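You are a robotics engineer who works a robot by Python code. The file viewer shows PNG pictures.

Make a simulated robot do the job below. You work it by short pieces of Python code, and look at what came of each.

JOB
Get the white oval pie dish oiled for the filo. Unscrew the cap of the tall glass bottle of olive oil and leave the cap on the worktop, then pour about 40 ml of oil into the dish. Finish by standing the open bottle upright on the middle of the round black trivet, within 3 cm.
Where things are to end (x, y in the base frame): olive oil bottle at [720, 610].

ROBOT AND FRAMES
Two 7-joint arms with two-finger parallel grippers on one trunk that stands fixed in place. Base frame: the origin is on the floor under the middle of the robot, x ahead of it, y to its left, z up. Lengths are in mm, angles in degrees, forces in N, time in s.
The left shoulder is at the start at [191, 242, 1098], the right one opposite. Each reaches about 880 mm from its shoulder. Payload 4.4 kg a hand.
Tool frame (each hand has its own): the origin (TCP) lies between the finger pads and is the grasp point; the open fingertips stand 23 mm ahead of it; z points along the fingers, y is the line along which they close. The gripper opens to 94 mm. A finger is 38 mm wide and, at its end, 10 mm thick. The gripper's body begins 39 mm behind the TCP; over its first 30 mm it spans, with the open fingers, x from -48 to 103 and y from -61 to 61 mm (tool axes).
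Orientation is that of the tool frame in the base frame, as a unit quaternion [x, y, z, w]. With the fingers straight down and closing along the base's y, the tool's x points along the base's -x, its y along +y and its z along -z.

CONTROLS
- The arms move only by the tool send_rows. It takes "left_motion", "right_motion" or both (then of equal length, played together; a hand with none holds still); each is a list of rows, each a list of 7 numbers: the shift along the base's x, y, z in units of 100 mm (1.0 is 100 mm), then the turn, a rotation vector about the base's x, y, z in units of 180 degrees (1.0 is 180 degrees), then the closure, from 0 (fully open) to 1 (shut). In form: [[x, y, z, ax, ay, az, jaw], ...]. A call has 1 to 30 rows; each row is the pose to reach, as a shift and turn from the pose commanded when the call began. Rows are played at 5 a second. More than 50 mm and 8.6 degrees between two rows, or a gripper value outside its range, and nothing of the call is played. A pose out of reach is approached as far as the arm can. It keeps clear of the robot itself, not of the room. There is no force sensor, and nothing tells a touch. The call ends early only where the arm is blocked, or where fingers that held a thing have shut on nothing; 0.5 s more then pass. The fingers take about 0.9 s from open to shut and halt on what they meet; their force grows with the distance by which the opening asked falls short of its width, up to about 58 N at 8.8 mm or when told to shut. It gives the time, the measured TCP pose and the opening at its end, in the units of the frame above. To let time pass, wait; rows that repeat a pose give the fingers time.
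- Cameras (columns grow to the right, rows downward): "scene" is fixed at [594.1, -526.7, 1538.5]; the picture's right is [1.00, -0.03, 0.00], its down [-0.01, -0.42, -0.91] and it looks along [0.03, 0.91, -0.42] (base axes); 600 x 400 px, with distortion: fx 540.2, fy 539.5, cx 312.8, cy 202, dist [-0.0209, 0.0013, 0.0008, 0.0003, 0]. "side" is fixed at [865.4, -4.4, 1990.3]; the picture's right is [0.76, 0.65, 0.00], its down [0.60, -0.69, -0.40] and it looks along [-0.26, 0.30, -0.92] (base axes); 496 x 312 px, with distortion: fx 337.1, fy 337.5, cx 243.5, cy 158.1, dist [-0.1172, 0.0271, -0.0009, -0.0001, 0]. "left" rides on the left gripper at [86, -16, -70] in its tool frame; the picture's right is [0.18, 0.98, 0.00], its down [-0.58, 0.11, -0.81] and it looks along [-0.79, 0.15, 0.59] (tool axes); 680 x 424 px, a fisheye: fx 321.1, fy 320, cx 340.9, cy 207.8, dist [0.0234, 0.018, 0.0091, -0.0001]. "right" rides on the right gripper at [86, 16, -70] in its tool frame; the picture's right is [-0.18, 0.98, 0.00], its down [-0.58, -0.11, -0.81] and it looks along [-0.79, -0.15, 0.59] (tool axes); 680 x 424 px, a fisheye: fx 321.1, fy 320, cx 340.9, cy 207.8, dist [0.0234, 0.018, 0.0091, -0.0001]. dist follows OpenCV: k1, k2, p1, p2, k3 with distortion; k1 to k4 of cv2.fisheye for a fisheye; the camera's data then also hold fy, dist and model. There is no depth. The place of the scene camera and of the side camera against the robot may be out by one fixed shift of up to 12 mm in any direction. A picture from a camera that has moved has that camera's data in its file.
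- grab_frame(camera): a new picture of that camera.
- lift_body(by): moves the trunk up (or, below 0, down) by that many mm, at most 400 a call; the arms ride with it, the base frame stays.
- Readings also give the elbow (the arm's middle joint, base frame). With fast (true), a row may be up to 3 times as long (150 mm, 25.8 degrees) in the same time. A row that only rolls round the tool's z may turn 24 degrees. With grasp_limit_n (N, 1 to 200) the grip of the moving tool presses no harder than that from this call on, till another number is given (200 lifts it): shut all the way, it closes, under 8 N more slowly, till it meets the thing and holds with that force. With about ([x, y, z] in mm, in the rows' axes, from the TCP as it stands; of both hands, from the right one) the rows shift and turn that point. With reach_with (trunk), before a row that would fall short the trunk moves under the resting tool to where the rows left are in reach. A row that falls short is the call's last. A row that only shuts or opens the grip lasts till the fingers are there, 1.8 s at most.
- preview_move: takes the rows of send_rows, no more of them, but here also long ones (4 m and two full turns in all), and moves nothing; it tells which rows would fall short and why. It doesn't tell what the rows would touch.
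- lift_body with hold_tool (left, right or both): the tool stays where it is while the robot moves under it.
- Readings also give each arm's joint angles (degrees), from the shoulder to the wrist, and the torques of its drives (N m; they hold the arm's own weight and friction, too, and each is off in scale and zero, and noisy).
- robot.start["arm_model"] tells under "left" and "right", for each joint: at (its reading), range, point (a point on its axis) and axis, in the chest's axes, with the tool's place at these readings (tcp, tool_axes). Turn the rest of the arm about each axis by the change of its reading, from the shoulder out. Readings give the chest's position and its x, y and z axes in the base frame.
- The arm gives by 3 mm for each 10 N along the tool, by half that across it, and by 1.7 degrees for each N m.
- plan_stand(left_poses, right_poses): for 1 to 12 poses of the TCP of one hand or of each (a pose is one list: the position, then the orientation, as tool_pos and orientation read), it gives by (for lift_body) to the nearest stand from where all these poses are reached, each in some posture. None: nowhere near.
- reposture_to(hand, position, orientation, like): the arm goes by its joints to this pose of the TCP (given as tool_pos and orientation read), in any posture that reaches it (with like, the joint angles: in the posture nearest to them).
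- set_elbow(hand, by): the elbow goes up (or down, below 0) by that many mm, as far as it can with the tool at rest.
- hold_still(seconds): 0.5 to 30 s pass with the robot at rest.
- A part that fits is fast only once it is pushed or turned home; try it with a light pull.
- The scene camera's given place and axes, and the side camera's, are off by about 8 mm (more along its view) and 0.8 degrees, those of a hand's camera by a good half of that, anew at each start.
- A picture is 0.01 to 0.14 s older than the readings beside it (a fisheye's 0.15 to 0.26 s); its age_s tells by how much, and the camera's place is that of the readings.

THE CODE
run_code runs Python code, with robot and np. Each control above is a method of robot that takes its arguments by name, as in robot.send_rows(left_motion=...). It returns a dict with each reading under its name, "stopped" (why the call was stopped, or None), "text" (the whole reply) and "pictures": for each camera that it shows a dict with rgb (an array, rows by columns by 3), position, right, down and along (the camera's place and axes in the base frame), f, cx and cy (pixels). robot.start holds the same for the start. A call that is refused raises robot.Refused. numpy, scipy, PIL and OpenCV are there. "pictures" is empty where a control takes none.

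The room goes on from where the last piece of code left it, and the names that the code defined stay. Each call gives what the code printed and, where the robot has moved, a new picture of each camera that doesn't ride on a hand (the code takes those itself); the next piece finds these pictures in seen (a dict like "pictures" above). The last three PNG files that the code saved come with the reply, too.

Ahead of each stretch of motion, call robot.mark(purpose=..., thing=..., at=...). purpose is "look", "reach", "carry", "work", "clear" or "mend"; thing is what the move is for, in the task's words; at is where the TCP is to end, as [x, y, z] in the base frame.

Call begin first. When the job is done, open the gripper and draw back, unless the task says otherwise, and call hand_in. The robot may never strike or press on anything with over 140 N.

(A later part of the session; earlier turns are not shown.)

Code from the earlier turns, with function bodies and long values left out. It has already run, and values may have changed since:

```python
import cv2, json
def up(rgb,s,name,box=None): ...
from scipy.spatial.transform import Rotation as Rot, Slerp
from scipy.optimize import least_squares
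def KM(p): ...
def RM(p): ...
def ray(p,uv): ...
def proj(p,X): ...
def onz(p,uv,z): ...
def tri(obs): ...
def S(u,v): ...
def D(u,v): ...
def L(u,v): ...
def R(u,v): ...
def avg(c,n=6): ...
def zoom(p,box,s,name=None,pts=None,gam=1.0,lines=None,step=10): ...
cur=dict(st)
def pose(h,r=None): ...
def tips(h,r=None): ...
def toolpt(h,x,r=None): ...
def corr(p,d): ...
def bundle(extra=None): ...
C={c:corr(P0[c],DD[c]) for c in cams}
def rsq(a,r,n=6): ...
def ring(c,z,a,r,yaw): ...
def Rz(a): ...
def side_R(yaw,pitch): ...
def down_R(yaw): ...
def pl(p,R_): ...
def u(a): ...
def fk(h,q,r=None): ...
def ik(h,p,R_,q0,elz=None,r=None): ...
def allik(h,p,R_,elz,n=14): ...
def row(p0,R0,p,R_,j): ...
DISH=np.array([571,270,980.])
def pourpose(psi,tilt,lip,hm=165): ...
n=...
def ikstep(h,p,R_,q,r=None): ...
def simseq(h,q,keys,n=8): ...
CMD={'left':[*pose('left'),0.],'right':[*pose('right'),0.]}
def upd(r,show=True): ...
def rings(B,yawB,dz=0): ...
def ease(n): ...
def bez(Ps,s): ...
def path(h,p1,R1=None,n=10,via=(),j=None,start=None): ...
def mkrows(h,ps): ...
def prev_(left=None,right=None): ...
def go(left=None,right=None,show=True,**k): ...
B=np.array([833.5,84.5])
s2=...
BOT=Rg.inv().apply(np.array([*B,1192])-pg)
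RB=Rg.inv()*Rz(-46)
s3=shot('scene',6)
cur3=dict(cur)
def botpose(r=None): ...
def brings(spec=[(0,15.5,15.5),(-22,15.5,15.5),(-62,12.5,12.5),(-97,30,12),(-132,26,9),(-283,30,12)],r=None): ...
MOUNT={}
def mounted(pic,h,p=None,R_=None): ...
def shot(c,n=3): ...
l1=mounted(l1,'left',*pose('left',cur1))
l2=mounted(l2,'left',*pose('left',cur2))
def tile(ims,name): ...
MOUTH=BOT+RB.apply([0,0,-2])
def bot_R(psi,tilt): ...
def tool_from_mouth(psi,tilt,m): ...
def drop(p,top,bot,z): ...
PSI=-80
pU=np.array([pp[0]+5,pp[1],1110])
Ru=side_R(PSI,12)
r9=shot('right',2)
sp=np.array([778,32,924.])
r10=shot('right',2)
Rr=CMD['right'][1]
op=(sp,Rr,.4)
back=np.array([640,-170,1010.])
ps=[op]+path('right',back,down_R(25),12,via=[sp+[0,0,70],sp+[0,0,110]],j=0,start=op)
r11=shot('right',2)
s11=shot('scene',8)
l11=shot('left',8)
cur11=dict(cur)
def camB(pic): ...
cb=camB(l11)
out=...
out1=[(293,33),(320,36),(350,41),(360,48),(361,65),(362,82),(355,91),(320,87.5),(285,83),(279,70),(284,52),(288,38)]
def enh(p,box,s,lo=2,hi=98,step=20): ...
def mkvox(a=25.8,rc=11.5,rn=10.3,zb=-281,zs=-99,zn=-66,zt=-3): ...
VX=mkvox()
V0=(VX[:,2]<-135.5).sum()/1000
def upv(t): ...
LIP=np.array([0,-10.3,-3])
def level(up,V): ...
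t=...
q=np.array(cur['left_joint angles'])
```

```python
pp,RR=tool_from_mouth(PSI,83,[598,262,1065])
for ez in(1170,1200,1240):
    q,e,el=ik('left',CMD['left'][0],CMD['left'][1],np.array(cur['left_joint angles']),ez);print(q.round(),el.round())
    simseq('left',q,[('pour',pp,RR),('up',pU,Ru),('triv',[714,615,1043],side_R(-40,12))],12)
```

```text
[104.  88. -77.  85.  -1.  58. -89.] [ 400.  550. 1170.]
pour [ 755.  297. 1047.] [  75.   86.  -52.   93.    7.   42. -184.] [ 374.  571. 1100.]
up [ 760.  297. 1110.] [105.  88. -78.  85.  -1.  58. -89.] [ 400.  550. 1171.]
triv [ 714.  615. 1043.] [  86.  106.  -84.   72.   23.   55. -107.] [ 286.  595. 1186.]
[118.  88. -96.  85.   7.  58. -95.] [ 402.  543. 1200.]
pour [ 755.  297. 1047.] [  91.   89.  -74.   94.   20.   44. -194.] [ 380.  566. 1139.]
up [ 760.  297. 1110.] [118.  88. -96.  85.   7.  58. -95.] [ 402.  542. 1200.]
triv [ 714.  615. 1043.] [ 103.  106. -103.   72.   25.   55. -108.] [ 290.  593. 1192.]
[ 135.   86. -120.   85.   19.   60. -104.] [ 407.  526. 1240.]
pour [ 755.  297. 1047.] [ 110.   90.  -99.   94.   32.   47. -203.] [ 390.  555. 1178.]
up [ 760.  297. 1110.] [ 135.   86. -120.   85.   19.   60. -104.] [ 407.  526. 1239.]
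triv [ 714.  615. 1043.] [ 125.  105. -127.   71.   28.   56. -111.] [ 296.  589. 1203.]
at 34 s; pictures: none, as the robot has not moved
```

```python
print('grate top',tri([(C['scene'],(310.5,181)),(C['side'],(341.3,72.3)),(C['left'],(548,133.5))]))
def PT(psi,tilt,beta,m):
    Rb=Rot.from_rotvec(u(psi)*np.radians(tilt))*Rz(psi+beta);Rt=Rb*RB.inv()
    return np.array(m,float)-Rt.apply(MOUTH),Rt
qc=np.array(cur['left_joint angles'])
qr,e,el=ik('left',CMD['left'][0],CMD['left'][1],qc,1150)
for psi in(-80,-65):
  for beta in(-15,-30,-45):
    pp,RR=PT(psi,84,beta,[598,265,1060]);print(psi,beta,RR.apply([0,0,1]))
    simseq('left',qc,[('  now',pp,RR)],12);simseq('left',qr,[('  raised',pp,RR)],12)
```

```text
grate top (array([623.41, 845.38, 956.57]), array([1.  , 1.9 , 2.64]))
-80 -15 [ 0.34 -0.9  -0.27]
  now [ 755.  300. 1046.] [  62.   75.  -20.   92.  -44.   52. -147.] [ 378.  559. 1026.]
  raised [ 755.  300. 1046.] [  78.   86.  -49.   93.  -19.   44. -165.] [ 376.  570. 1109.]
-80 -30 [ 0.3  -0.81 -0.51]
  now [ 756.  299. 1048.] [  71.   79.  -30.   92.  -53.   58. -141.] [ 391.  559. 1068.]
  raised [ 756.  299. 1048.] [  89.   88.  -58.   93.  -36.   49. -152.] [ 387.  563. 1137.]
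-80 -45 [ 0.25 -0.66 -0.71]
  now [ 756.  297. 1049.] [  81.   80.  -38.   92.  -64.   66. -135.] [ 408.  551. 1096.]
  raised [ 756.  297. 1049.] [  98.   87.  -64.   93.  -51.   57. -141.] [ 401.  552. 1157.]
-65 -15 [ 0.56 -0.78 -0.27]
  now [ 741.  339. 1046.] [  51.   85.  -17.  100.  -43.   35. -142.] [ 327.  590. 1062.]
  raised [ 741.  339. 1046.] [  72.   96.  -49.  101.  -13.   28. -165.] [ 329.  589. 1140.]
-65 -30 [ 0.5  -0.7  -0.51]
  now [ 742.  338. 1048.] [  65.   90.  -30.  100.  -54.   42. -131.] [ 341.  586. 1108.]
  raised [ 742.  338. 1048.] [  88.   97.  -62.  101.  -38.   35. -142.] [ 341.  582. 1165.]
-65 -45 [ 0.41 -0.57 -0.71]
  now [ 742.  337. 1049.] [  77.   89.  -39.   99.  -66.   55. -122.] [ 363.  576. 1126.]
  raised [ 742.  337. 1049.] [  98.   95.  -68.   99.  -57.   47. -128.] [ 359.  572. 1177.]
at 34 s; pictures: none, as the robot has not moved
```

```python
PSI=-68;BETA=-27;M0=np.array([592,266,1058.])
pP,RP=PT(PSI,84,BETA,M0)
def pourR(t): return PT(PSI,t,BETA,M0)[1]
print(pP);simseq('left',qc,[('72',pP+[0,0,12],pourR(72)),('84',pP,pourR(85))],12)
ps=path('left',pP+[0,0,12],pourR(72),17)
hull=np.vstack([ring([0,0],z,31,12,0) for z in(-288,-250,-200,-150,-97)])
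def clear(ps):
    m1=m2=1e9
    for p,R_,j in ps:
        W=p+R_.apply(BOT)+(R_*RB).apply(hull)
        d=np.hypot(np.maximum(np.linalg.norm(W[:,:2]-[877,397],axis=1)-48,0),np.maximum(W[:,2]-965,0));m1=min(m1,d.min())
        e=Rz(44).apply(W-DISH);k=np.hypot(e[:,0]/152,e[:,1]/112);d=np.hypot(np.maximum(k-1,0)*112,np.maximum(e[:,2],0));m2=min(m2,d.min())
    return m1,m2
print(clear(ps+[(pP,pourR(86),1)]))
t=prev_(left=ps+[(pP,pourR(87),1)])
if 'every row' in t and min(clear(ps))>15:
    robot.mark(purpose='work',thing='pour olive oil into the pie dish',at=[float(v) for v in pP])
    r=go(left=ps)
    l12=shot('left',6);s12=shot('scene',6);d12=shot('side',6);cur12=dict(cur)
    zoom(l12,(0,0,680,424),2.2,'a.png',gam=.6,step=50)
    zoom(s12,(200,180,470,380),5,'b.png',gam=.7)
```

```text
[ 739.03  331.79 1045.41]
72 [ 739.  332. 1057.] [  66.   87.  -29.   96.  -47.   51. -128.] [ 354.  581. 1097.]
84 [ 739.  332. 1045.] [  62.   88.  -27.  100.  -51.   42. -136.] [ 342.  586. 1094.]
(np.float64(13.334205859058526), np.float64(28.431755728193252))
every row is in reach
at 34 s; pictures: scene, side
```

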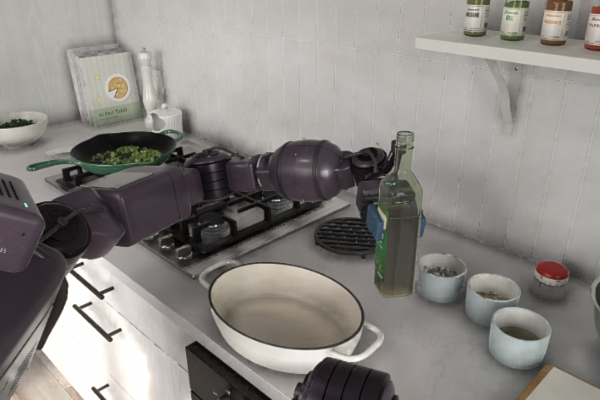

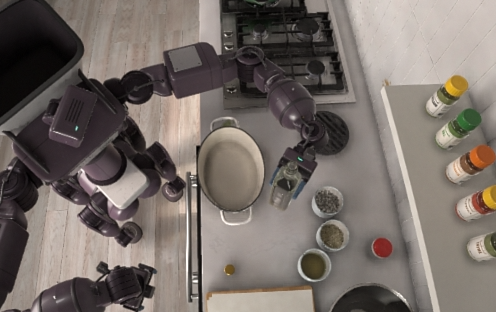

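```python
PSI=-71;M0=np.array([586,263,1060.])
pP,RP=PT(PSI,84,BETA,M0)
simseq('left',qc,[('77',pP+[0,0,12],pourR(77)),('84',pP,pourR(85))],12)
ps=path('left',pP+[0,0,12],pourR(77),18,via=[[pP[0],pP[1]-8,1115]])
print(clear(ps+[(pP,pourR(86),1)]))
t=prev_(left=ps+[(pP,pourR(87),1)])
if 'every row' in t and min(clear(ps))>20:
    robot.mark(purpose='work',thing='pour olive oil into the pie dish',at=[float(v) for v in pP])
    r=go(left=ps)
    l12=shot('left',6);s12=shot('scene',6);d12=shot('side',6);l12=shot('left',6);cur12=dict(cur)
    zoom(l12,(0,0,680,424),2.2,'a.png',gam=.6,step=50)
    zoom(s12,(200,180,470,380),5,'b.png',gam=.7)
```

```text
77 [ 736.  321. 1059.] [  66.   86.  -28.   97.  -48.   51. -131.] [ 356.  580. 1093.]
84 [ 736.  321. 1047.] [  62.   87.  -27.   99.  -51.   45. -137.] [ 348.  583. 1088.]
(np.float64(28.27885663234925), np.float64(30.053577473422706))
every row is in reach
t: 38.0
left_tool_pos: [736.8, 320.9, 1059.3]
left_orientation: [-0.256, 0.822, -0.503, 0.075]
left_opening: 61.7
left_joint angles: [67.0, 86.7, -29.2, 97.1, -47.8, 50.2, -131.3]
left_joint torques: [20.37, 20.27, 14.54, -0.17, 0.99, -1.23, -0.07]
left_elbow: [356.5, 579.0, 1094.6]
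right_tool_pos: [640.0, -170.9, 1008.7]
right_orientation: [-0.216, 0.976, 0.001, -0.003]
right_opening: 91.5
right_joint angles: [119.1, 72.6, -81.3, 114.0, -78.6, 84.9, -137.7]
right_joint torques: [22.2, 5.33, 10.45, -1.66, 0.02, 0.13, -0.18]
right_elbow: [478.4, -476.6, 1192.4]
left joints allow a turn about the tool's z of: [50.0, -330.0]
trunk travel left (down, up): [-116.0, 272.0]
chest position: [153.6, -0.2, 1108.3]
chest axes: [[0.8811, -0.0001, -0.473], [0.0, 1.0, -0.0002], [0.473, 0.0001, 0.8811]]
at 38 s; pictures: scene, side, a.png, b.png
```

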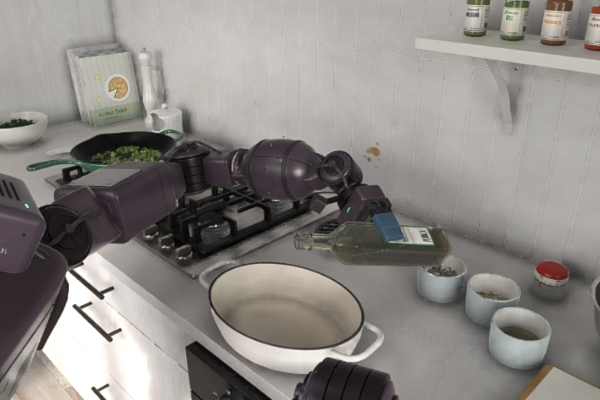

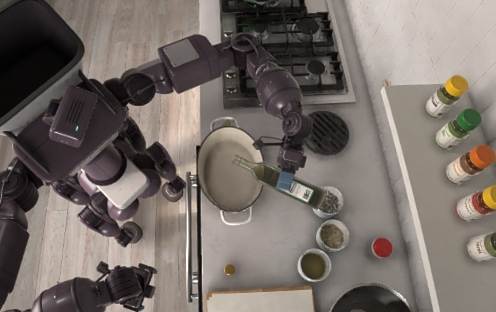

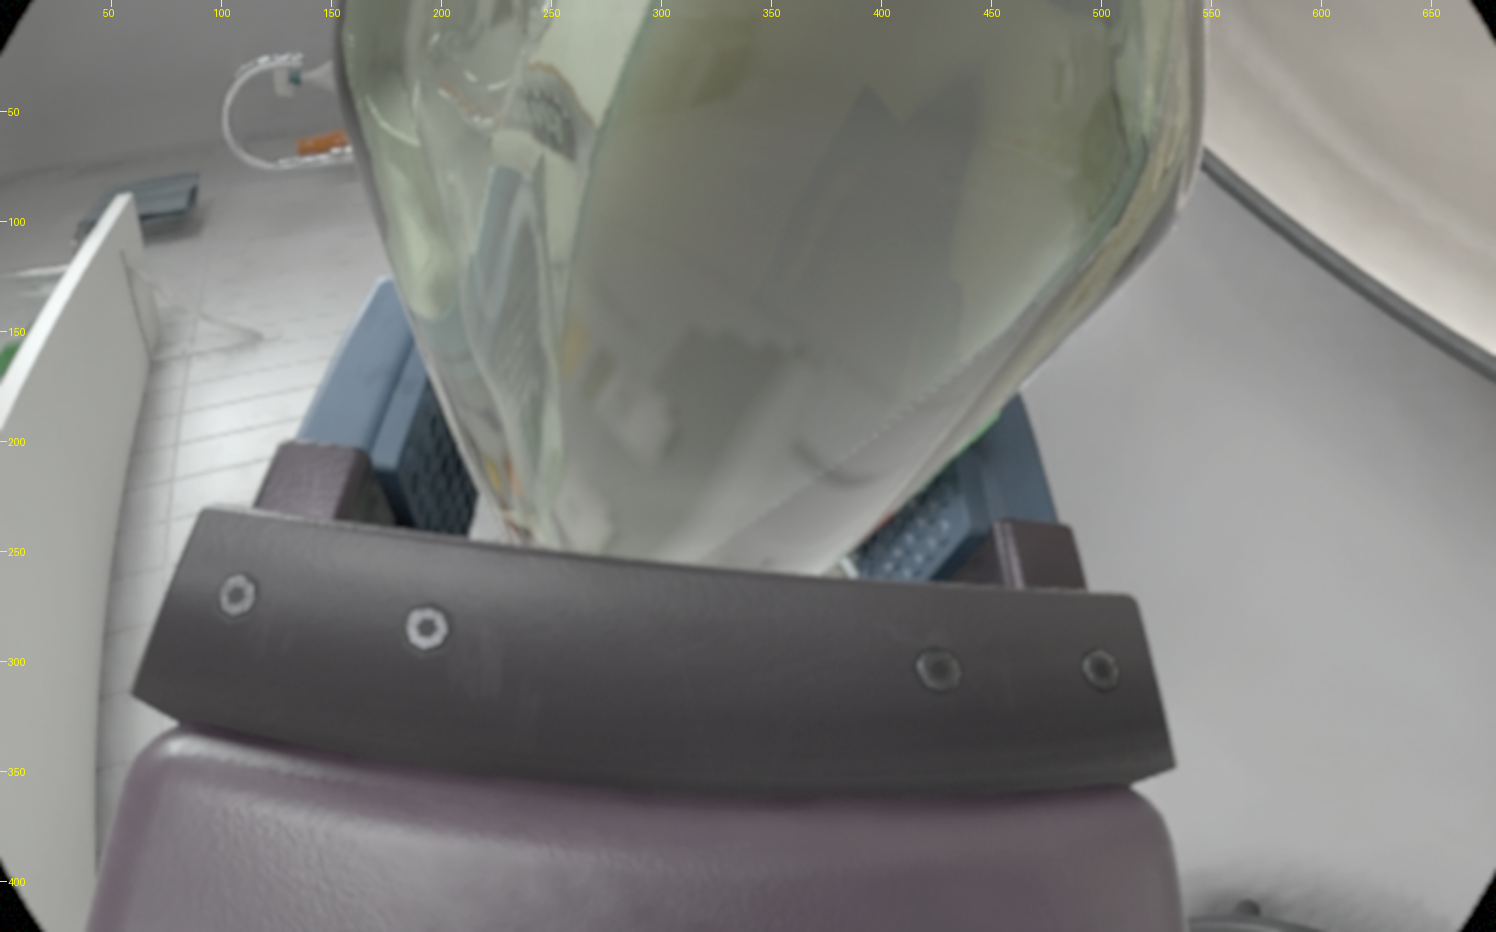

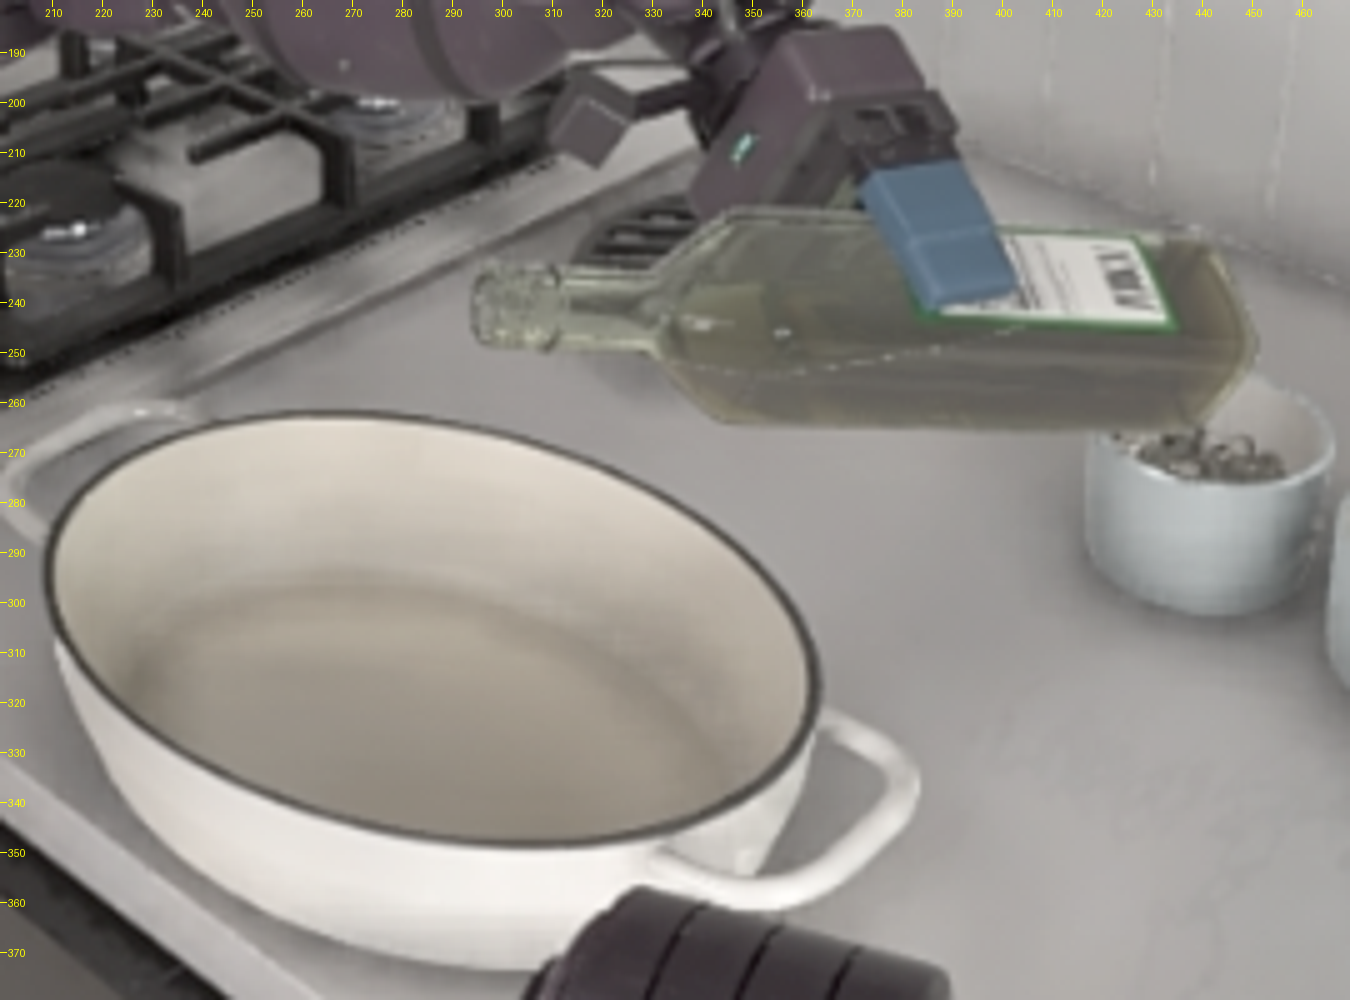

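```python
def upB(r=None): return botpose(r)[1].inv().apply([0,0,1])
def tiltof(r=None): return np.degrees(np.arccos(upB(r)[2]))
print(upB(),tiltof(),botpose()[0])
AO,AI=29.6,25.8
def nearpt(uv):
    o,d=ray(cb,uv);p=o+d*(-AO-o[0])/d[0];t=d[1:]/1.5;dx=np.sqrt(1-t@t);return p+np.r_[dx,t]*(AO-AI)/dx
def farpt(uv):
    o,d=ray(cb,uv);p=nearpt(uv);return p+d*(2*AI)/d[0]
print('upright',np.array([nearpt(uv) for uv in[(390,221.5),(350,219.7),(300,215.5),(260,210)]]))
print('upright far',np.array([farpt(uv) for uv in[(300,48.5),(340,53)]]))
def hp(p,box,s,g=10,sig=5,step=20,**k):
    a=p['rgb'].astype(np.float32);b=np.clip(128+g*(cv2.GaussianBlur(a,(0,0),.7)-cv2.GaussianBlur(a,(0,0),sig)),0,255).astype(np.uint8);return zoom(b,box,s,step=step,**k)
hp(l12,(220,0,540,270),4.5).save('a.png')
enh(l12,(220,0,540,270),4.5).save('b.png')
W=np.array([nearpt(uv) for uv in[(330,249),(370,218),(410,187),(440,164)]]);print(W,W@upB(),level(upB(),V0))
W=np.array([farpt(uv) for uv in[(285,22),(272,55),(262,100)]]);print(W,W@upB())
```

```text
[-0.44  0.87  0.23] 76.74449871921576 [ 587.63  262.64 1092.56]
upright [[ -25.8   -15.36 -136.12]
 [ -25.8    -6.27 -137.52]
 [ -25.8     5.06 -138.16]
 [ -25.8    14.06 -137.5 ]]
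upright far [[  25.8    10.8  -134.52]
 [  25.8    -1.39 -133.94]]
[[ -25.8    -5.42 -160.77]
 [ -25.8   -10.38 -135.38]
 [ -25.8   -13.62 -119.63]
 [ -25.8   -15.53 -110.99]] [-30.1  -28.57 -27.77 -27.45] -28.86432
[[  25.8    15.99 -125.51]
 [  25.8    19.23 -138.44]
 [  25.8    22.38 -160.  ]] [-26.39 -26.54 -28.76]
at 38 s; pictures: a.png, b.png
```

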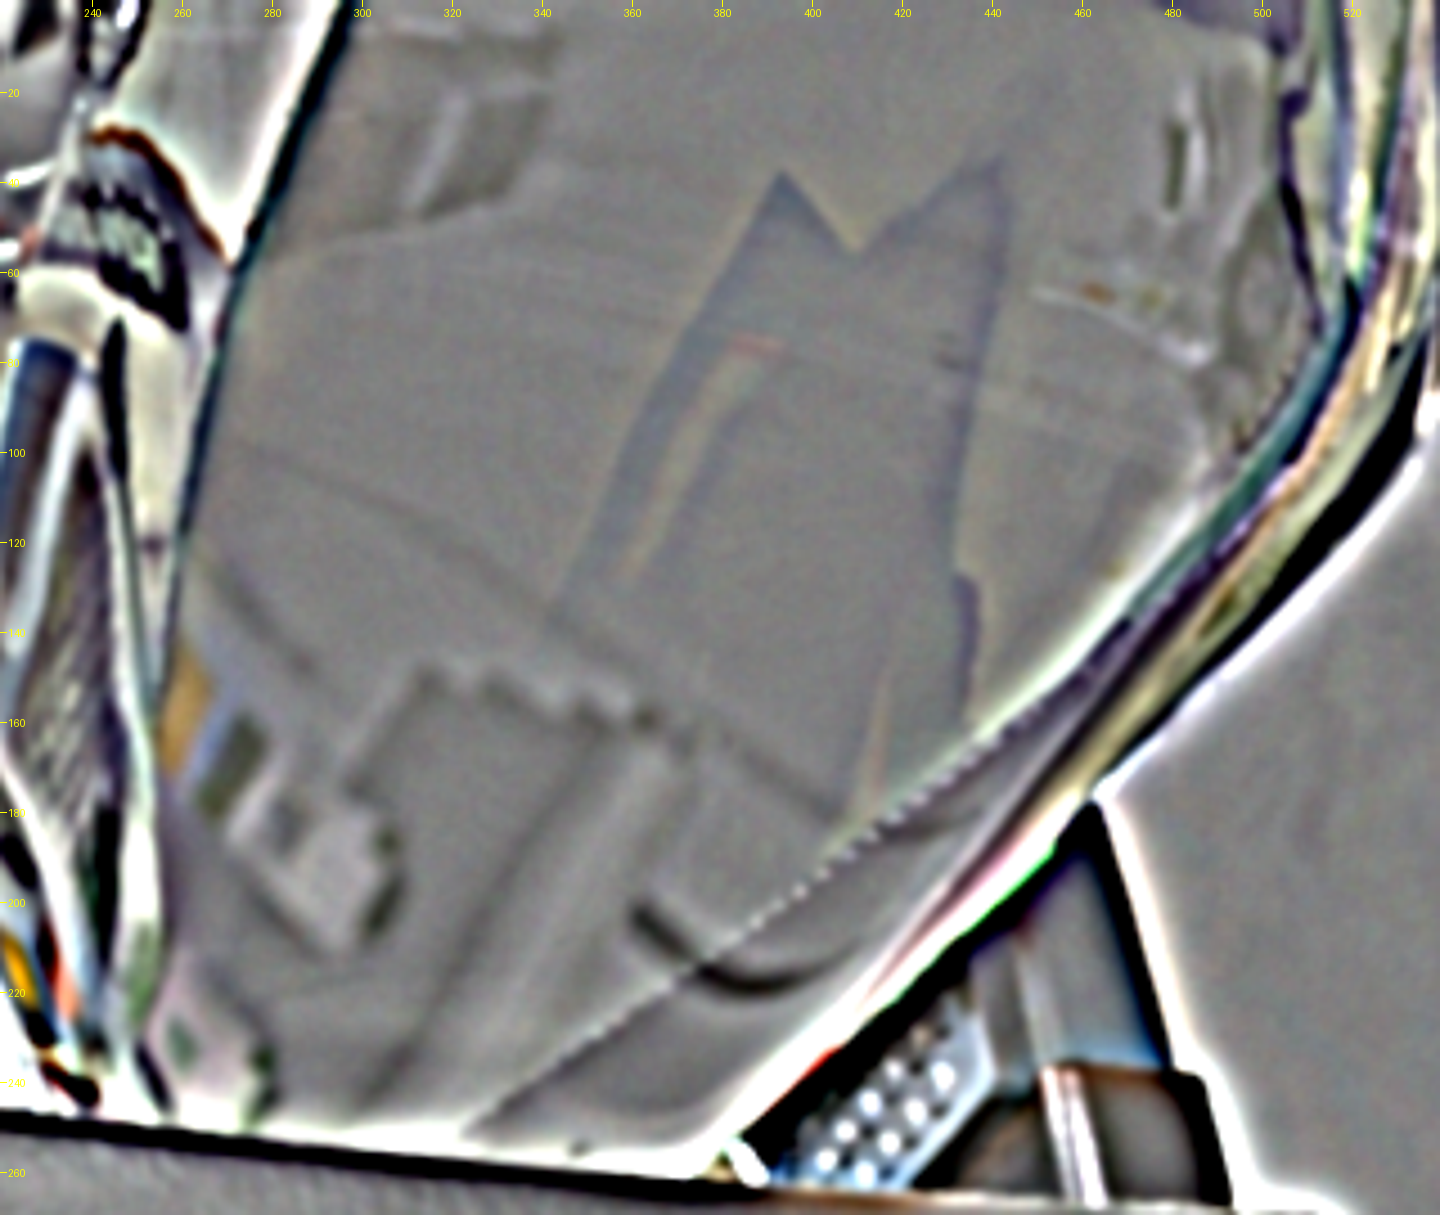

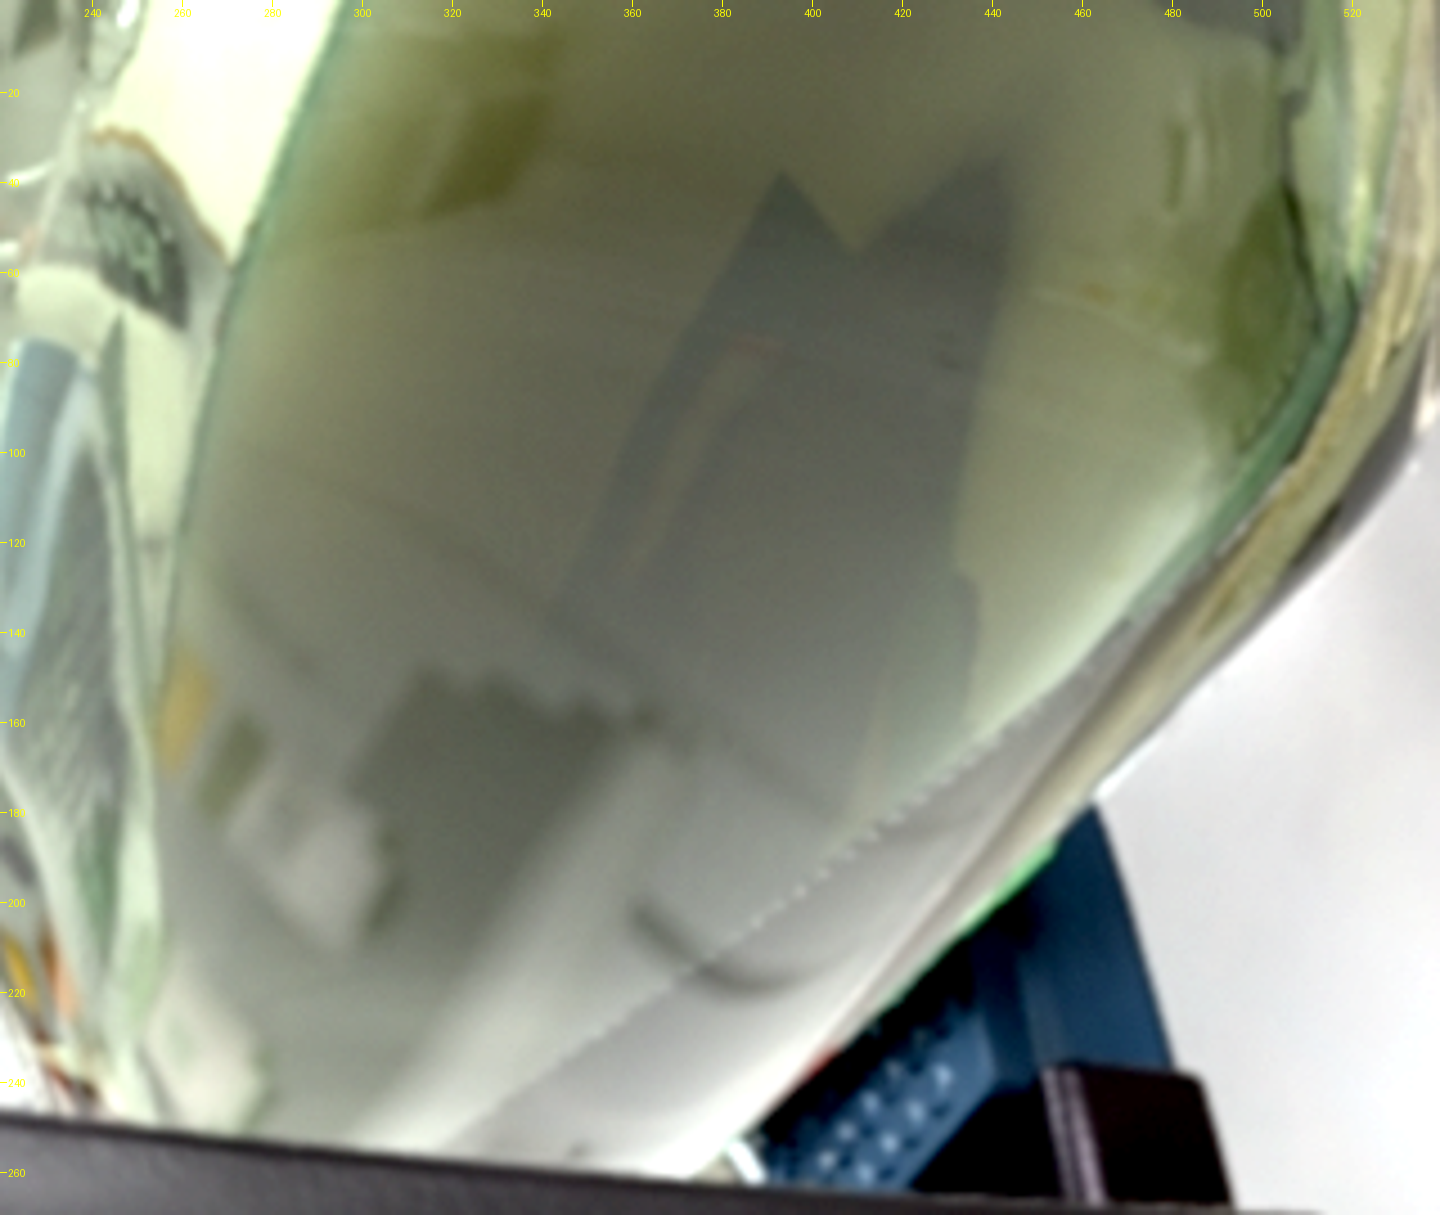

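```python
from scipy.optimize import brentq,minimize_scalar
from scipy.special import gamma as G
def se(p,n): return (abs(p[0])**n+abs(p[1])**n)**(1/n)
def nrm(p,n): g=np.r_[np.sign(p[:2])*np.abs(p[:2])**(n-1),0];return g/np.linalg.norm(g)
def tmin(o,d,n): return minimize_scalar(lambda t:se(o+d*t,n),bounds=(0,1500),method='bounded',options=dict(xatol=1e-7))
def refr(d,N,eta):
    c=-d@N;k=1-eta*eta*(1-c*c);return eta*d+(eta*c-np.sqrt(max(k,1e-9)))*N
def trace(o,d,ao,ai,n,far=False):
    m=tmin(o,d,n);p=o+d*(brentq(lambda t:se(o+d*t,n)-ao,0,m.x) if m.fun<ao else m.x)
    d2=refr(d,nrm(p,n),1/1.5);m=tmin(p,d2,n);p2=p+d2*(brentq(lambda t:se(p+d2*t,n)-ai,0,m.x) if m.fun<ai else m.x)
    if not far: return p2,d2
    d3=refr(d2,nrm(p2,n),1.5);return p2,d3
def inB(pic,p,R_):
    q=dict(pic);q['position']=R_.inv().apply(pic['position']-p);q['right'],q['down'],q['along']=(R_.inv().as_matrix()@RM(pic)).T;return q
c1=inB(l1,np.array([*B,1192]),Rz(-46));cs=inB(s11,*botpose(cur11));cs3=inB(s3,*botpose(cur3))
sil={'cb':[(170,100),(186.5,140),(202.5,180),(218.5,220),(227,240),(506.5,130),(478,160),(445,200),(421,220),(398,241)],
'c1':[(268.3,50),(267,90),(265,115),(381,55),(368.5,90),(360,112)],'cs':[(421.7,197),(415.8,255),(413,285),(375,260),(374,278)],'cs3':[(394,335),(393,345),(453.7,335),(450.7,355),(448.5,370)]}
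nearU={'cb':[(390,221.5),(372,221.3),(341,219),(323,217.3),(300,215.5),(276,212.7),(247,208.3),(228,203),(405,216)],'c1':[(355,91),(340,90),(320,87.8),(300,85.3),(285,82.7)],'cs':[(392,218),(400,217.9),(408,217),(415,216)]}
farU={'cb':[(417,120),(417.5,150),(417.5,175),(234,100),(230,130)],'c1':[(360.8,55),(360.8,70),(287.3,40),(285.5,52)]}
nearT=[(330,248.3),(350,231.5),(370,217.5),(387,204),(407,189.5),(426,174)]
CB=dict(cb=cb,c1=c1,cs=cs,cs3=cs3);up12=upB(cur12)
def fitres(x):
    ao,w,n,zl,h12,yaw,rx,ry=x[:8];off=dict(cb=x[8:11],c1=x[11:14],cs=x[14:17],cs3=x[17:20]);ai=ao-w;r=[]
    Rq=Rot.from_rotvec(np.radians([rx,ry,yaw]));c0=np.array([0,0,-140.])
    def ry_(k,uv):
        o,d=ray(CB[k],uv);Rk=Rq if k=='cb' else Rz(yaw);return Rk.apply(o+off[k]-c0)+c0,Rk.apply(d)
    sg=dict(cb=.25,c1=.4,cs=.6,cs3=.6)
    for k in sil: r+=[(tmin(*ry_(k,uv),n).fun-ao)/sg[k] for uv in sil[k]]
    for k in nearU: r+=[(trace(*ry_(k,uv),ao,ai,n)[0][2]-zl)/.5 for uv in nearU[k]]
    for k in farU:
        for uv in farU[k]:
            p,d=trace(*ry_(k,uv),ao,ai,n,True);r.append((se(p+d*(zl-p[2])/d[2],n)-ai)/.6)
    r+=[(trace(*ry_('cb',uv),ao,ai,n)[0]@Rq.apply(up12)-h12)/.15 for uv in nearT]
    r+=list(x[8:20]/1.5)+[yaw/.7,rx/.5,ry/.5,(w-3)/1.5]
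    return np.array(r)
ft=least_squares(fitres,np.r_[30.8,3.2,4.5,-136,-28,np.zeros(15)],diff_step=None,loss='soft_l1',jac='3-point')
print(ft.x,ft.cost);print(np.sqrt(np.diag(np.linalg.inv(ft.jac.T@ft.jac))));print(ft.fun.round(1))
ao,w,n=ft.x[:3];print('area',4*(ao-w)**2*G(1+1/n)**2/G(1+2/n))
```

```text
Traceback (most recent call last):
  File "code36", line 37, in <module>
    ft=least_squares(fitres,np.r_[30.8,3.2,4.5,-136,-28,np.zeros(15)],diff_step=None,loss='soft_l1',jac='3-point')
  File "code36", line 30, in fitres
    for k in nearU: r+=[(trace(*ry_(k,uv),ao,ai,n)[0][2]-zl)/.5 for uv in nearU[k]]
                         ~~~~~^^^^^^^^^^^^^^^^^^^^
  File "code36", line 10, in trace
    m=tmin(o,d,n);p=o+d*(brentq(lambda t:se(o+d*t,n)-ao,0,m.x) if m.fun<ao else m.x)
                         ~~~~~~^^^^^^^^^^^^^^^^^^^^^^^^^^^^^^^
ValueError: f(a) and f(b) must have different signs
at 38 s; pictures: none, as the robot has not moved
```

```python
x0=np.r_[30.8,3.2,4.5,-136,-28,np.zeros(15)];bw=np.r_[3,2.2,2.4,6,5,3,3,3,np.full(12,6)];bu=bw.copy();bu[2]=6
ft=least_squares(fitres,x0,bounds=(x0-bw,x0+bu),loss='soft_l1',jac='3-point',max_nfev=30)
print(ft.x,ft.cost);print(np.sqrt(np.diag(np.linalg.inv(ft.jac.T@ft.jac))));print(ft.fun.round(1))
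ao,w,n=ft.x[:3];print('area',4*(ao-w)**2*G(1+1/n)**2/G(1+2/n))
```

```text
[  30.29    3.79    4.23 -135.9   -29.19   -0.87    0.75   -0.94   -0.07
   -1.02    1.19    1.1     1.     -0.88   -0.08   -0.88   -0.16   -2.11
   -0.83    0.  ] 25.59590097387485
[0.3  0.22 0.25 1.17 0.75 0.44 0.32 0.28 0.37 0.14 1.22 1.09 0.18 1.25
 1.36 0.62 1.16 1.02 1.67 1.5 ]
[ 0.3 -0.8 -1.1 -0.4  0.2 -0.6 -0.7  2.5  0.6 -0.1  0.   1.   4.2 -0.2
  0.3 -0.2 -0.2 -0.3  0.3 -0.2 -0.6 -0.2 -0.   0.2  0.   0.  -0.4 -0.2
 -0.1  0.1 -0.2  0.2 -0.1 -0.9  5.  -0.2  0.7  0.2  0.1 -0.5 -0.6 -0.4
  0.3  0.8  0.7 -0.6 -0.5  1.6 -0.1  0.7  0.1 -0.1 -3.1 -3.6  1.5  0.2
  1.1 -0.6 -0.3 -0.  -0.7  0.8  0.7  0.7 -0.6 -0.1 -0.6 -0.1 -1.4 -0.6
  0.  -1.2  1.5 -1.9  0.5]
area 2622.3256475887038
at 38 s; pictures: none, as the robot has not moved
```

```python
ai=ao-w;nn=n;ZL0=ft.x[3];Rq=Rot.from_rotvec(np.radians(ft.x[[6,7,5]]));c0=np.array([0,0,-140.]);AREA=2622
def rayB(uv):
    o,d=ray(cb,uv);return Rq.apply(o+ft.x[8:11]-c0)+c0,Rq.apply(d)
def mkvox2(a=ai,n=nn,rn=10.,zb=-281,zs=-99,zn=-66,zt=-3):
    g=np.arange(-29.5,30,1.);zz=np.arange(zb+.5,zt,1.);Xg,Yg,Zg=np.meshgrid(g,g,zz,indexing='ij')
    Pn=np.c_[Xg.ravel(),Yg.ravel(),Zg.ravel()];Pn+=np.random.default_rng(1).uniform(-.5,.5,Pn.shape)
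    s=np.clip((Pn[:,2]-zs)/(zn-zs),0,1);s=.5*s+.5*s*s
    aa=a+(rn-a)*s;ee=n+(2-n)*s
    return Pn[(np.abs(Pn[:,0]/aa)**ee+np.abs(Pn[:,1]/aa)**ee)<=1].astype(np.float32)
VX=mkvox2();V0=(VX[:,2]<ZL0).sum()/1000;print(len(VX)/1000,V0)
us=np.arange(240,481,4);vs=np.arange(140,257,4)
grid=np.array([[trace(*rayB((a,b)),ao,ai,nn)[0] for a in us] for b in vs])
from scipy.interpolate import RegularGridInterpolator as RGI
UU,VV=np.meshgrid(np.arange(240,481),np.arange(140,257));PM=RGI((vs,us),grid,method='linear')(np.c_[VV.ravel(),UU.ravel()])
ok=(np.abs(PM[:,1])<16.5)&(PM[:,2]<-112)&(VV.ravel()<243+(UU.ravel()-240)*.11);PM=PM[ok];UU=UU.ravel()[ok];VV=VV.ravel()[ok]
from scipy.ndimage import gaussian_filter1d as gf
def vol(up,h): return float((VX@up.astype(np.float32)<h).sum())/1000
def lipH(up): return -3*up[2]-10*np.hypot(up[0],up[1])
def gauge(pic,r=None,vr=(-25,75)):
    up=Rq.apply(upB(r));hh=PM@up;g=pic['rgb'].astype(np.float32).mean(2)
    g=g-cv2.GaussianBlur(g,(0,0),5);val=g[VV,UU]
    hs=np.arange(level(up,V0-vr[1]),level(up,V0-vr[0]),.03);out=[]
    for za,zb in((-125,-112),(-140,-125),(-165,-140),(-165,-112)):
        m=(PM[:,2]>za)&(PM[:,2]<zb)
        a=gf(np.histogram(hh[m],hs,weights=val[m])[0],3)/np.maximum(gf(np.histogram(hh[m],hs)[0].astype(float),3),1e-6)
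        d=np.gradient(a);i=np.argmax(np.abs(d[4:-4]))+4;out.append((round(V0-vol(up,hs[i]),1),round(float(d[i]/.03),1),round(hs[i]-lipH(up),2)))
    return [tuple(float(x) for x in o) for o in out]
import time
t0=time.time();print(gauge(l12,cur12),time.time()-t0)
for t in(77,80,81,82,83,84,85,86):
    up=Rq.apply((pourR(t)*RB).inv().apply([0,0,1]));print(t,round(V0-vol(up,lipH(up)),1),round(level(up,V0)-lipH(up),1))
```

```text
545.798 380.448
[(2.6, 10.8, -19.41), (60.2, 22.6, -25.77), (-5.2, 11.2, -18.48), (1.0, 6.4, -19.23)] 0.013144493103027344
77 -123.1 -18.4
80 -88.4 -10.3
81 -71.0 -7.5
82 -48.7 -4.7
83 -21.3 -1.9
84 10.2 0.9
85 44.5 3.6
86 80.4 6.4
at 38 s; pictures: none, as the robot has not moved
```

```python
def gauge(pic,r=None,vr=(-25,75),full=False):
    up=Rq.apply(upB(r));hh=PM@up;g=pic['rgb'].astype(np.float32).mean(2)
    g=g-cv2.GaussianBlur(g,(0,0),5);val=g[VV,UU]
    hs=np.arange(level(up,V0-vr[1]),level(up,V0-vr[0]),.03);out=[];ds=[]
    zs=[-165,-152,-142,-134,-128,-122,-117,-112]
    for za,zb in zip(zs,zs[1:]):
        m=(PM[:,2]>za)&(PM[:,2]<zb)
        a=gf(np.histogram(hh[m],hs,weights=val[m])[0],4)/np.maximum(gf(np.histogram(hh[m],hs)[0].astype(float),4),1e-6)
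        ds.append(np.gradient(a)/.03)
    ds=np.array(ds);sc=gf(np.median(np.abs(ds),0),8);i0=np.argmax(sc)
    for d in ds:
        lo=max(i0-22,0);i=lo+np.argmax(np.abs(d[lo:i0+22]));out.append((V0-vol(up,hs[i]),d[i]))
    return round(V0-vol(up,hs[i0]),1),round(float(sc[i0]),1),round(float(hs[i0]-lipH(up)),2),np.array(out).T.round(1)
print(gauge(l12,cur12))
r=go(left=path('left',pP,pourR(82.7),6),show=False)
l13=shot('left',2);s13=shot('scene',2);d13=shot('side',1);l13b=shot('left',3);cur13=dict(cur)
print(cur['t'],tiltof(),upB(),cur['left_elbow']);print(gauge(l13));print(gauge(l13b))
hp(l13b,(220,0,540,270),4).save('a.png')
zoom(s13,(200,180,470,380),5,'b.png',gam=.7)
```

```text
(np.float64(-2.5), 4.5, -18.81, array([[-7.4, -4.9, -2.7, -0.4,  1.2,  3.1,  2.8],
       [12.7, 10.6, 10.9, 10.3, 10.4,  7.5, 11.5]]))
40.2 82.70755219139832 [-0.45  0.88  0.13] [351.8, 582.0, 1089.9]
(np.float64(-3.8), 15.0, -2.39, array([[-8.3, -4.7, -2.8, -4.2, -3.8, -2.1,  1. ],
       [27.7, 22.9, 25.6, 20.9, 16. , 13.3, 26.9]]))
(np.float64(-5.4), 18.1, -2.24, array([[-8.3, -7.3, -3.8, -5.7, -3.8, -2.5,  1. ],
       [41.2, 25.4, 37.9, 28.7, 22.2, 16. , 38.9]]))
at 41 s; pictures: scene, side, a.png, b.png
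```

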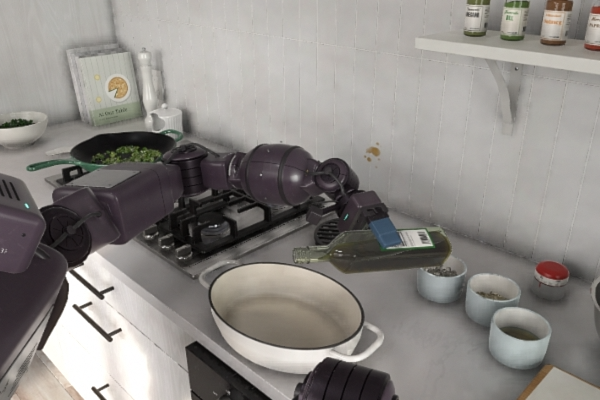

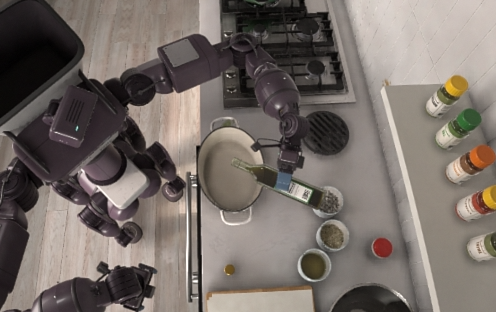

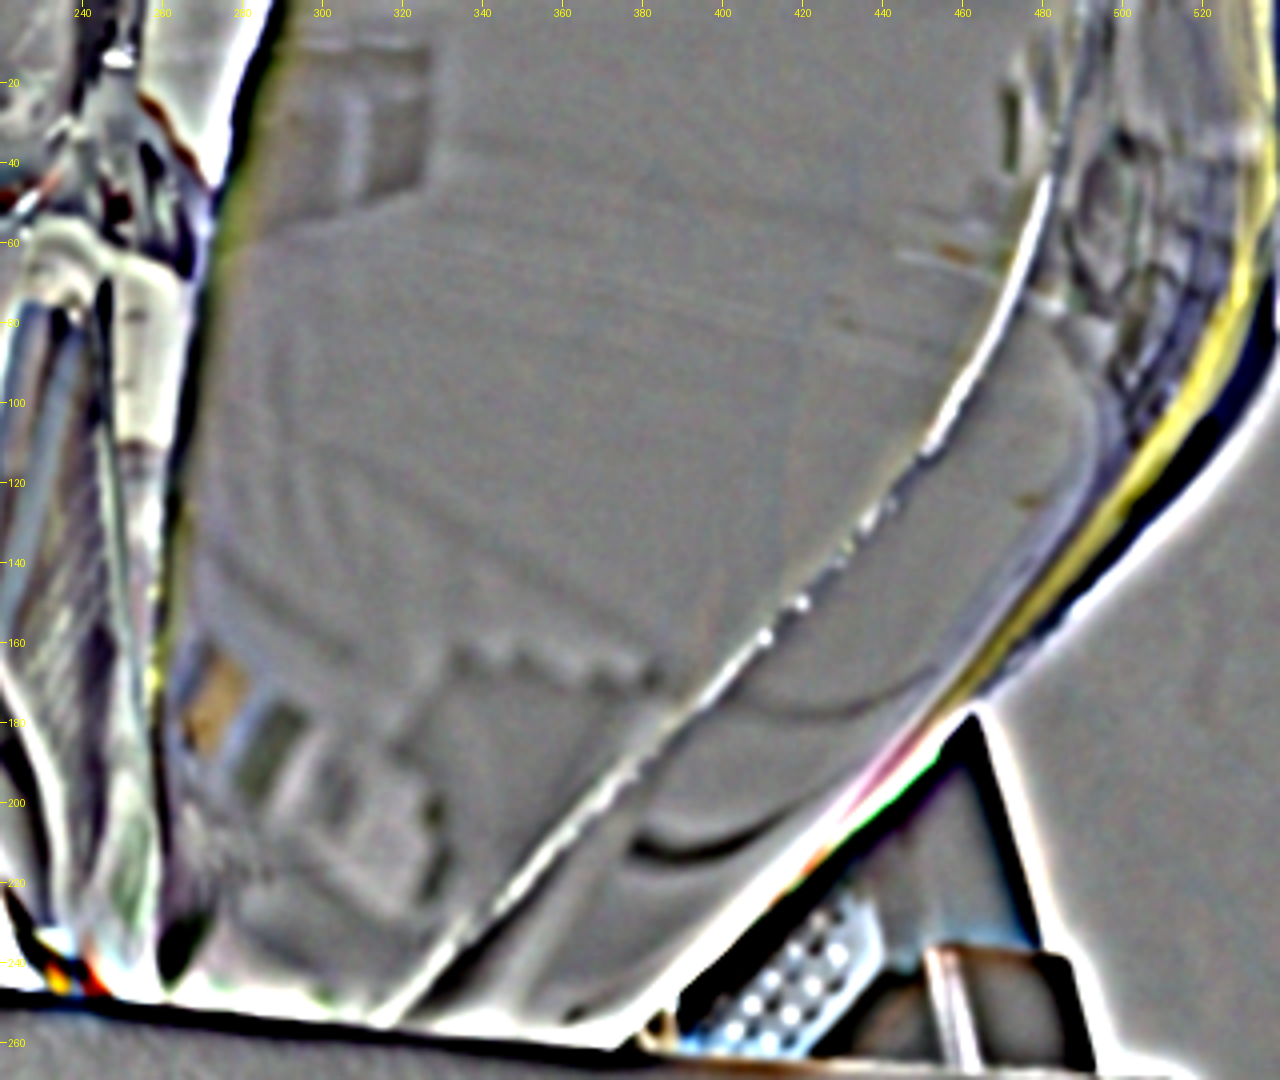

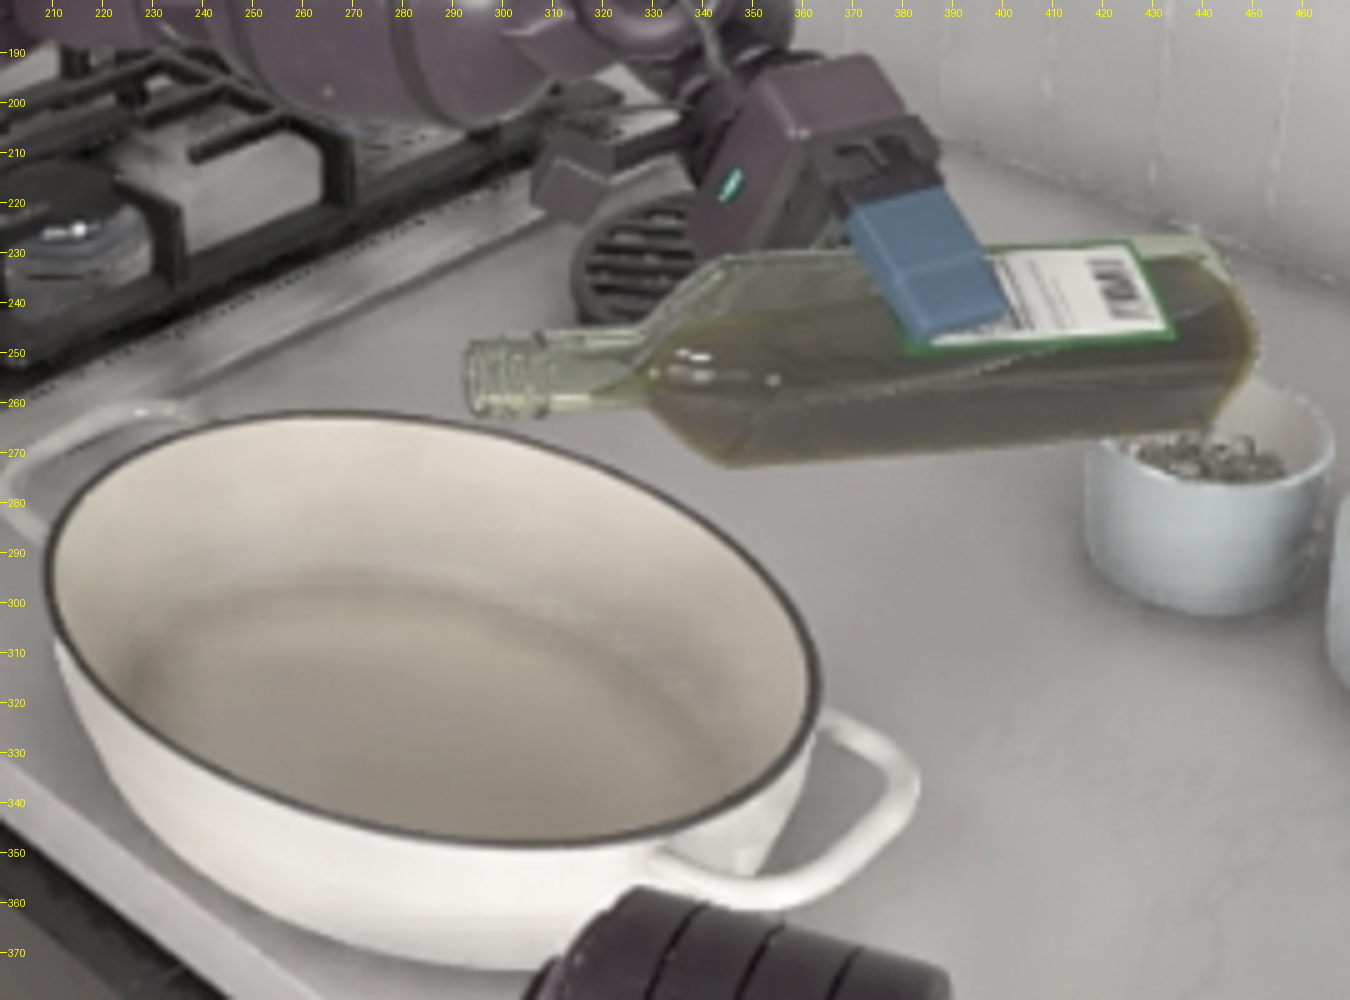

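```python
def gauge(pic,r=None,vr=(-25,75)):
    up=Rq.apply(upB(r));hh=PM@up;g=pic['rgb'].astype(np.float32).mean(2)
    g=g-cv2.GaussianBlur(g,(0,0),5);val=g[VV,UU]
    hs=np.arange(level(up,V0-vr[1]),level(up,V0-vr[0]),.03);ds=[]
    zs=[-165,-152,-142,-134,-128,-122,-117]
    for za,zb in zip(zs,zs[1:]):
        m=(PM[:,2]>za)&(PM[:,2]<zb)
        a=gf(np.histogram(hh[m],hs,weights=val[m])[0],4)/np.maximum(gf(np.histogram(hh[m],hs)[0].astype(float),4),1e-6)
        ds.append(np.gradient(a)/.03)
    sc=gf(np.median(np.maximum(ds,0),0),5);i0=np.argmax(sc)
    return round(V0-vol(up,hs[i0]),1),round(float(sc[i0]),1),round(float(hs[i0]-lipH(up)),2)
l13c=shot('left',2);g0=gauge(l13c);print('zero',g0,gauge(l13b),gauge(l12,cur12));Z0=g0[0]
log=[];T=85.1
r=go(left=path('left',pP,pourR(T),4),show=False)
done=False
for i in range(8):
    lp=robot.grab_frame(camera='left')['pictures']['left'];g=gauge(lp);v=g[0]-Z0
    rate=0 if not log else max(0,(v-log[-1][1])/max(cur['t']-log[-1][0],.3))
    log.append((cur['t'],v,g,lp));print(cur['t'],round(tiltof(),2),round(v,1),g,round(rate,1))
    if v+rate*.9>=39: done=True;break
    upd(robot.hold_still(seconds=.5),False)
if done: r=go(left=path('left',pP+[0,0,3],pourR(81.5),3),show=False)
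sx=robot.grab_frame(camera='scene')['pictures']['scene']
print(done,cur['t'])
hp(log[-1][3],(220,0,540,270),3).save('a.png')
zoom(sx,(200,180,470,380),5,'b.png',gam=.7)
```

```text
zero (np.float64(-5.4), 21.3, -2.24) (np.float64(-5.4), 21.6, -2.24) (np.float64(-4.2), 5.9, -18.6)
41.7 85.07 -7.3 (np.float64(-12.7), 35.8, 4.84) 0
43.0 84.96 -0.4 (np.float64(-5.8), 19.2, 3.99) 5.3
43.5 84.96 -0.8 (np.float64(-6.2), 18.2, 4.02) 0
44.0 84.96 -0.8 (np.float64(-6.2), 20.3, 4.02) 0
44.5 84.96 -0.8 (np.float64(-6.2), 18.6, 4.02) 0
45.0 84.96 -0.4 (np.float64(-5.8), 18.9, 3.99) 0.8
45.5 84.96 -1.1 (np.float64(-6.5), 20.3, 4.05) 0
46.0 84.96 -0.8 (np.float64(-6.2), 18.6, 4.02) 0.6
False 46.5
at 47 s; pictures: scene, side, a.png, b.png
```

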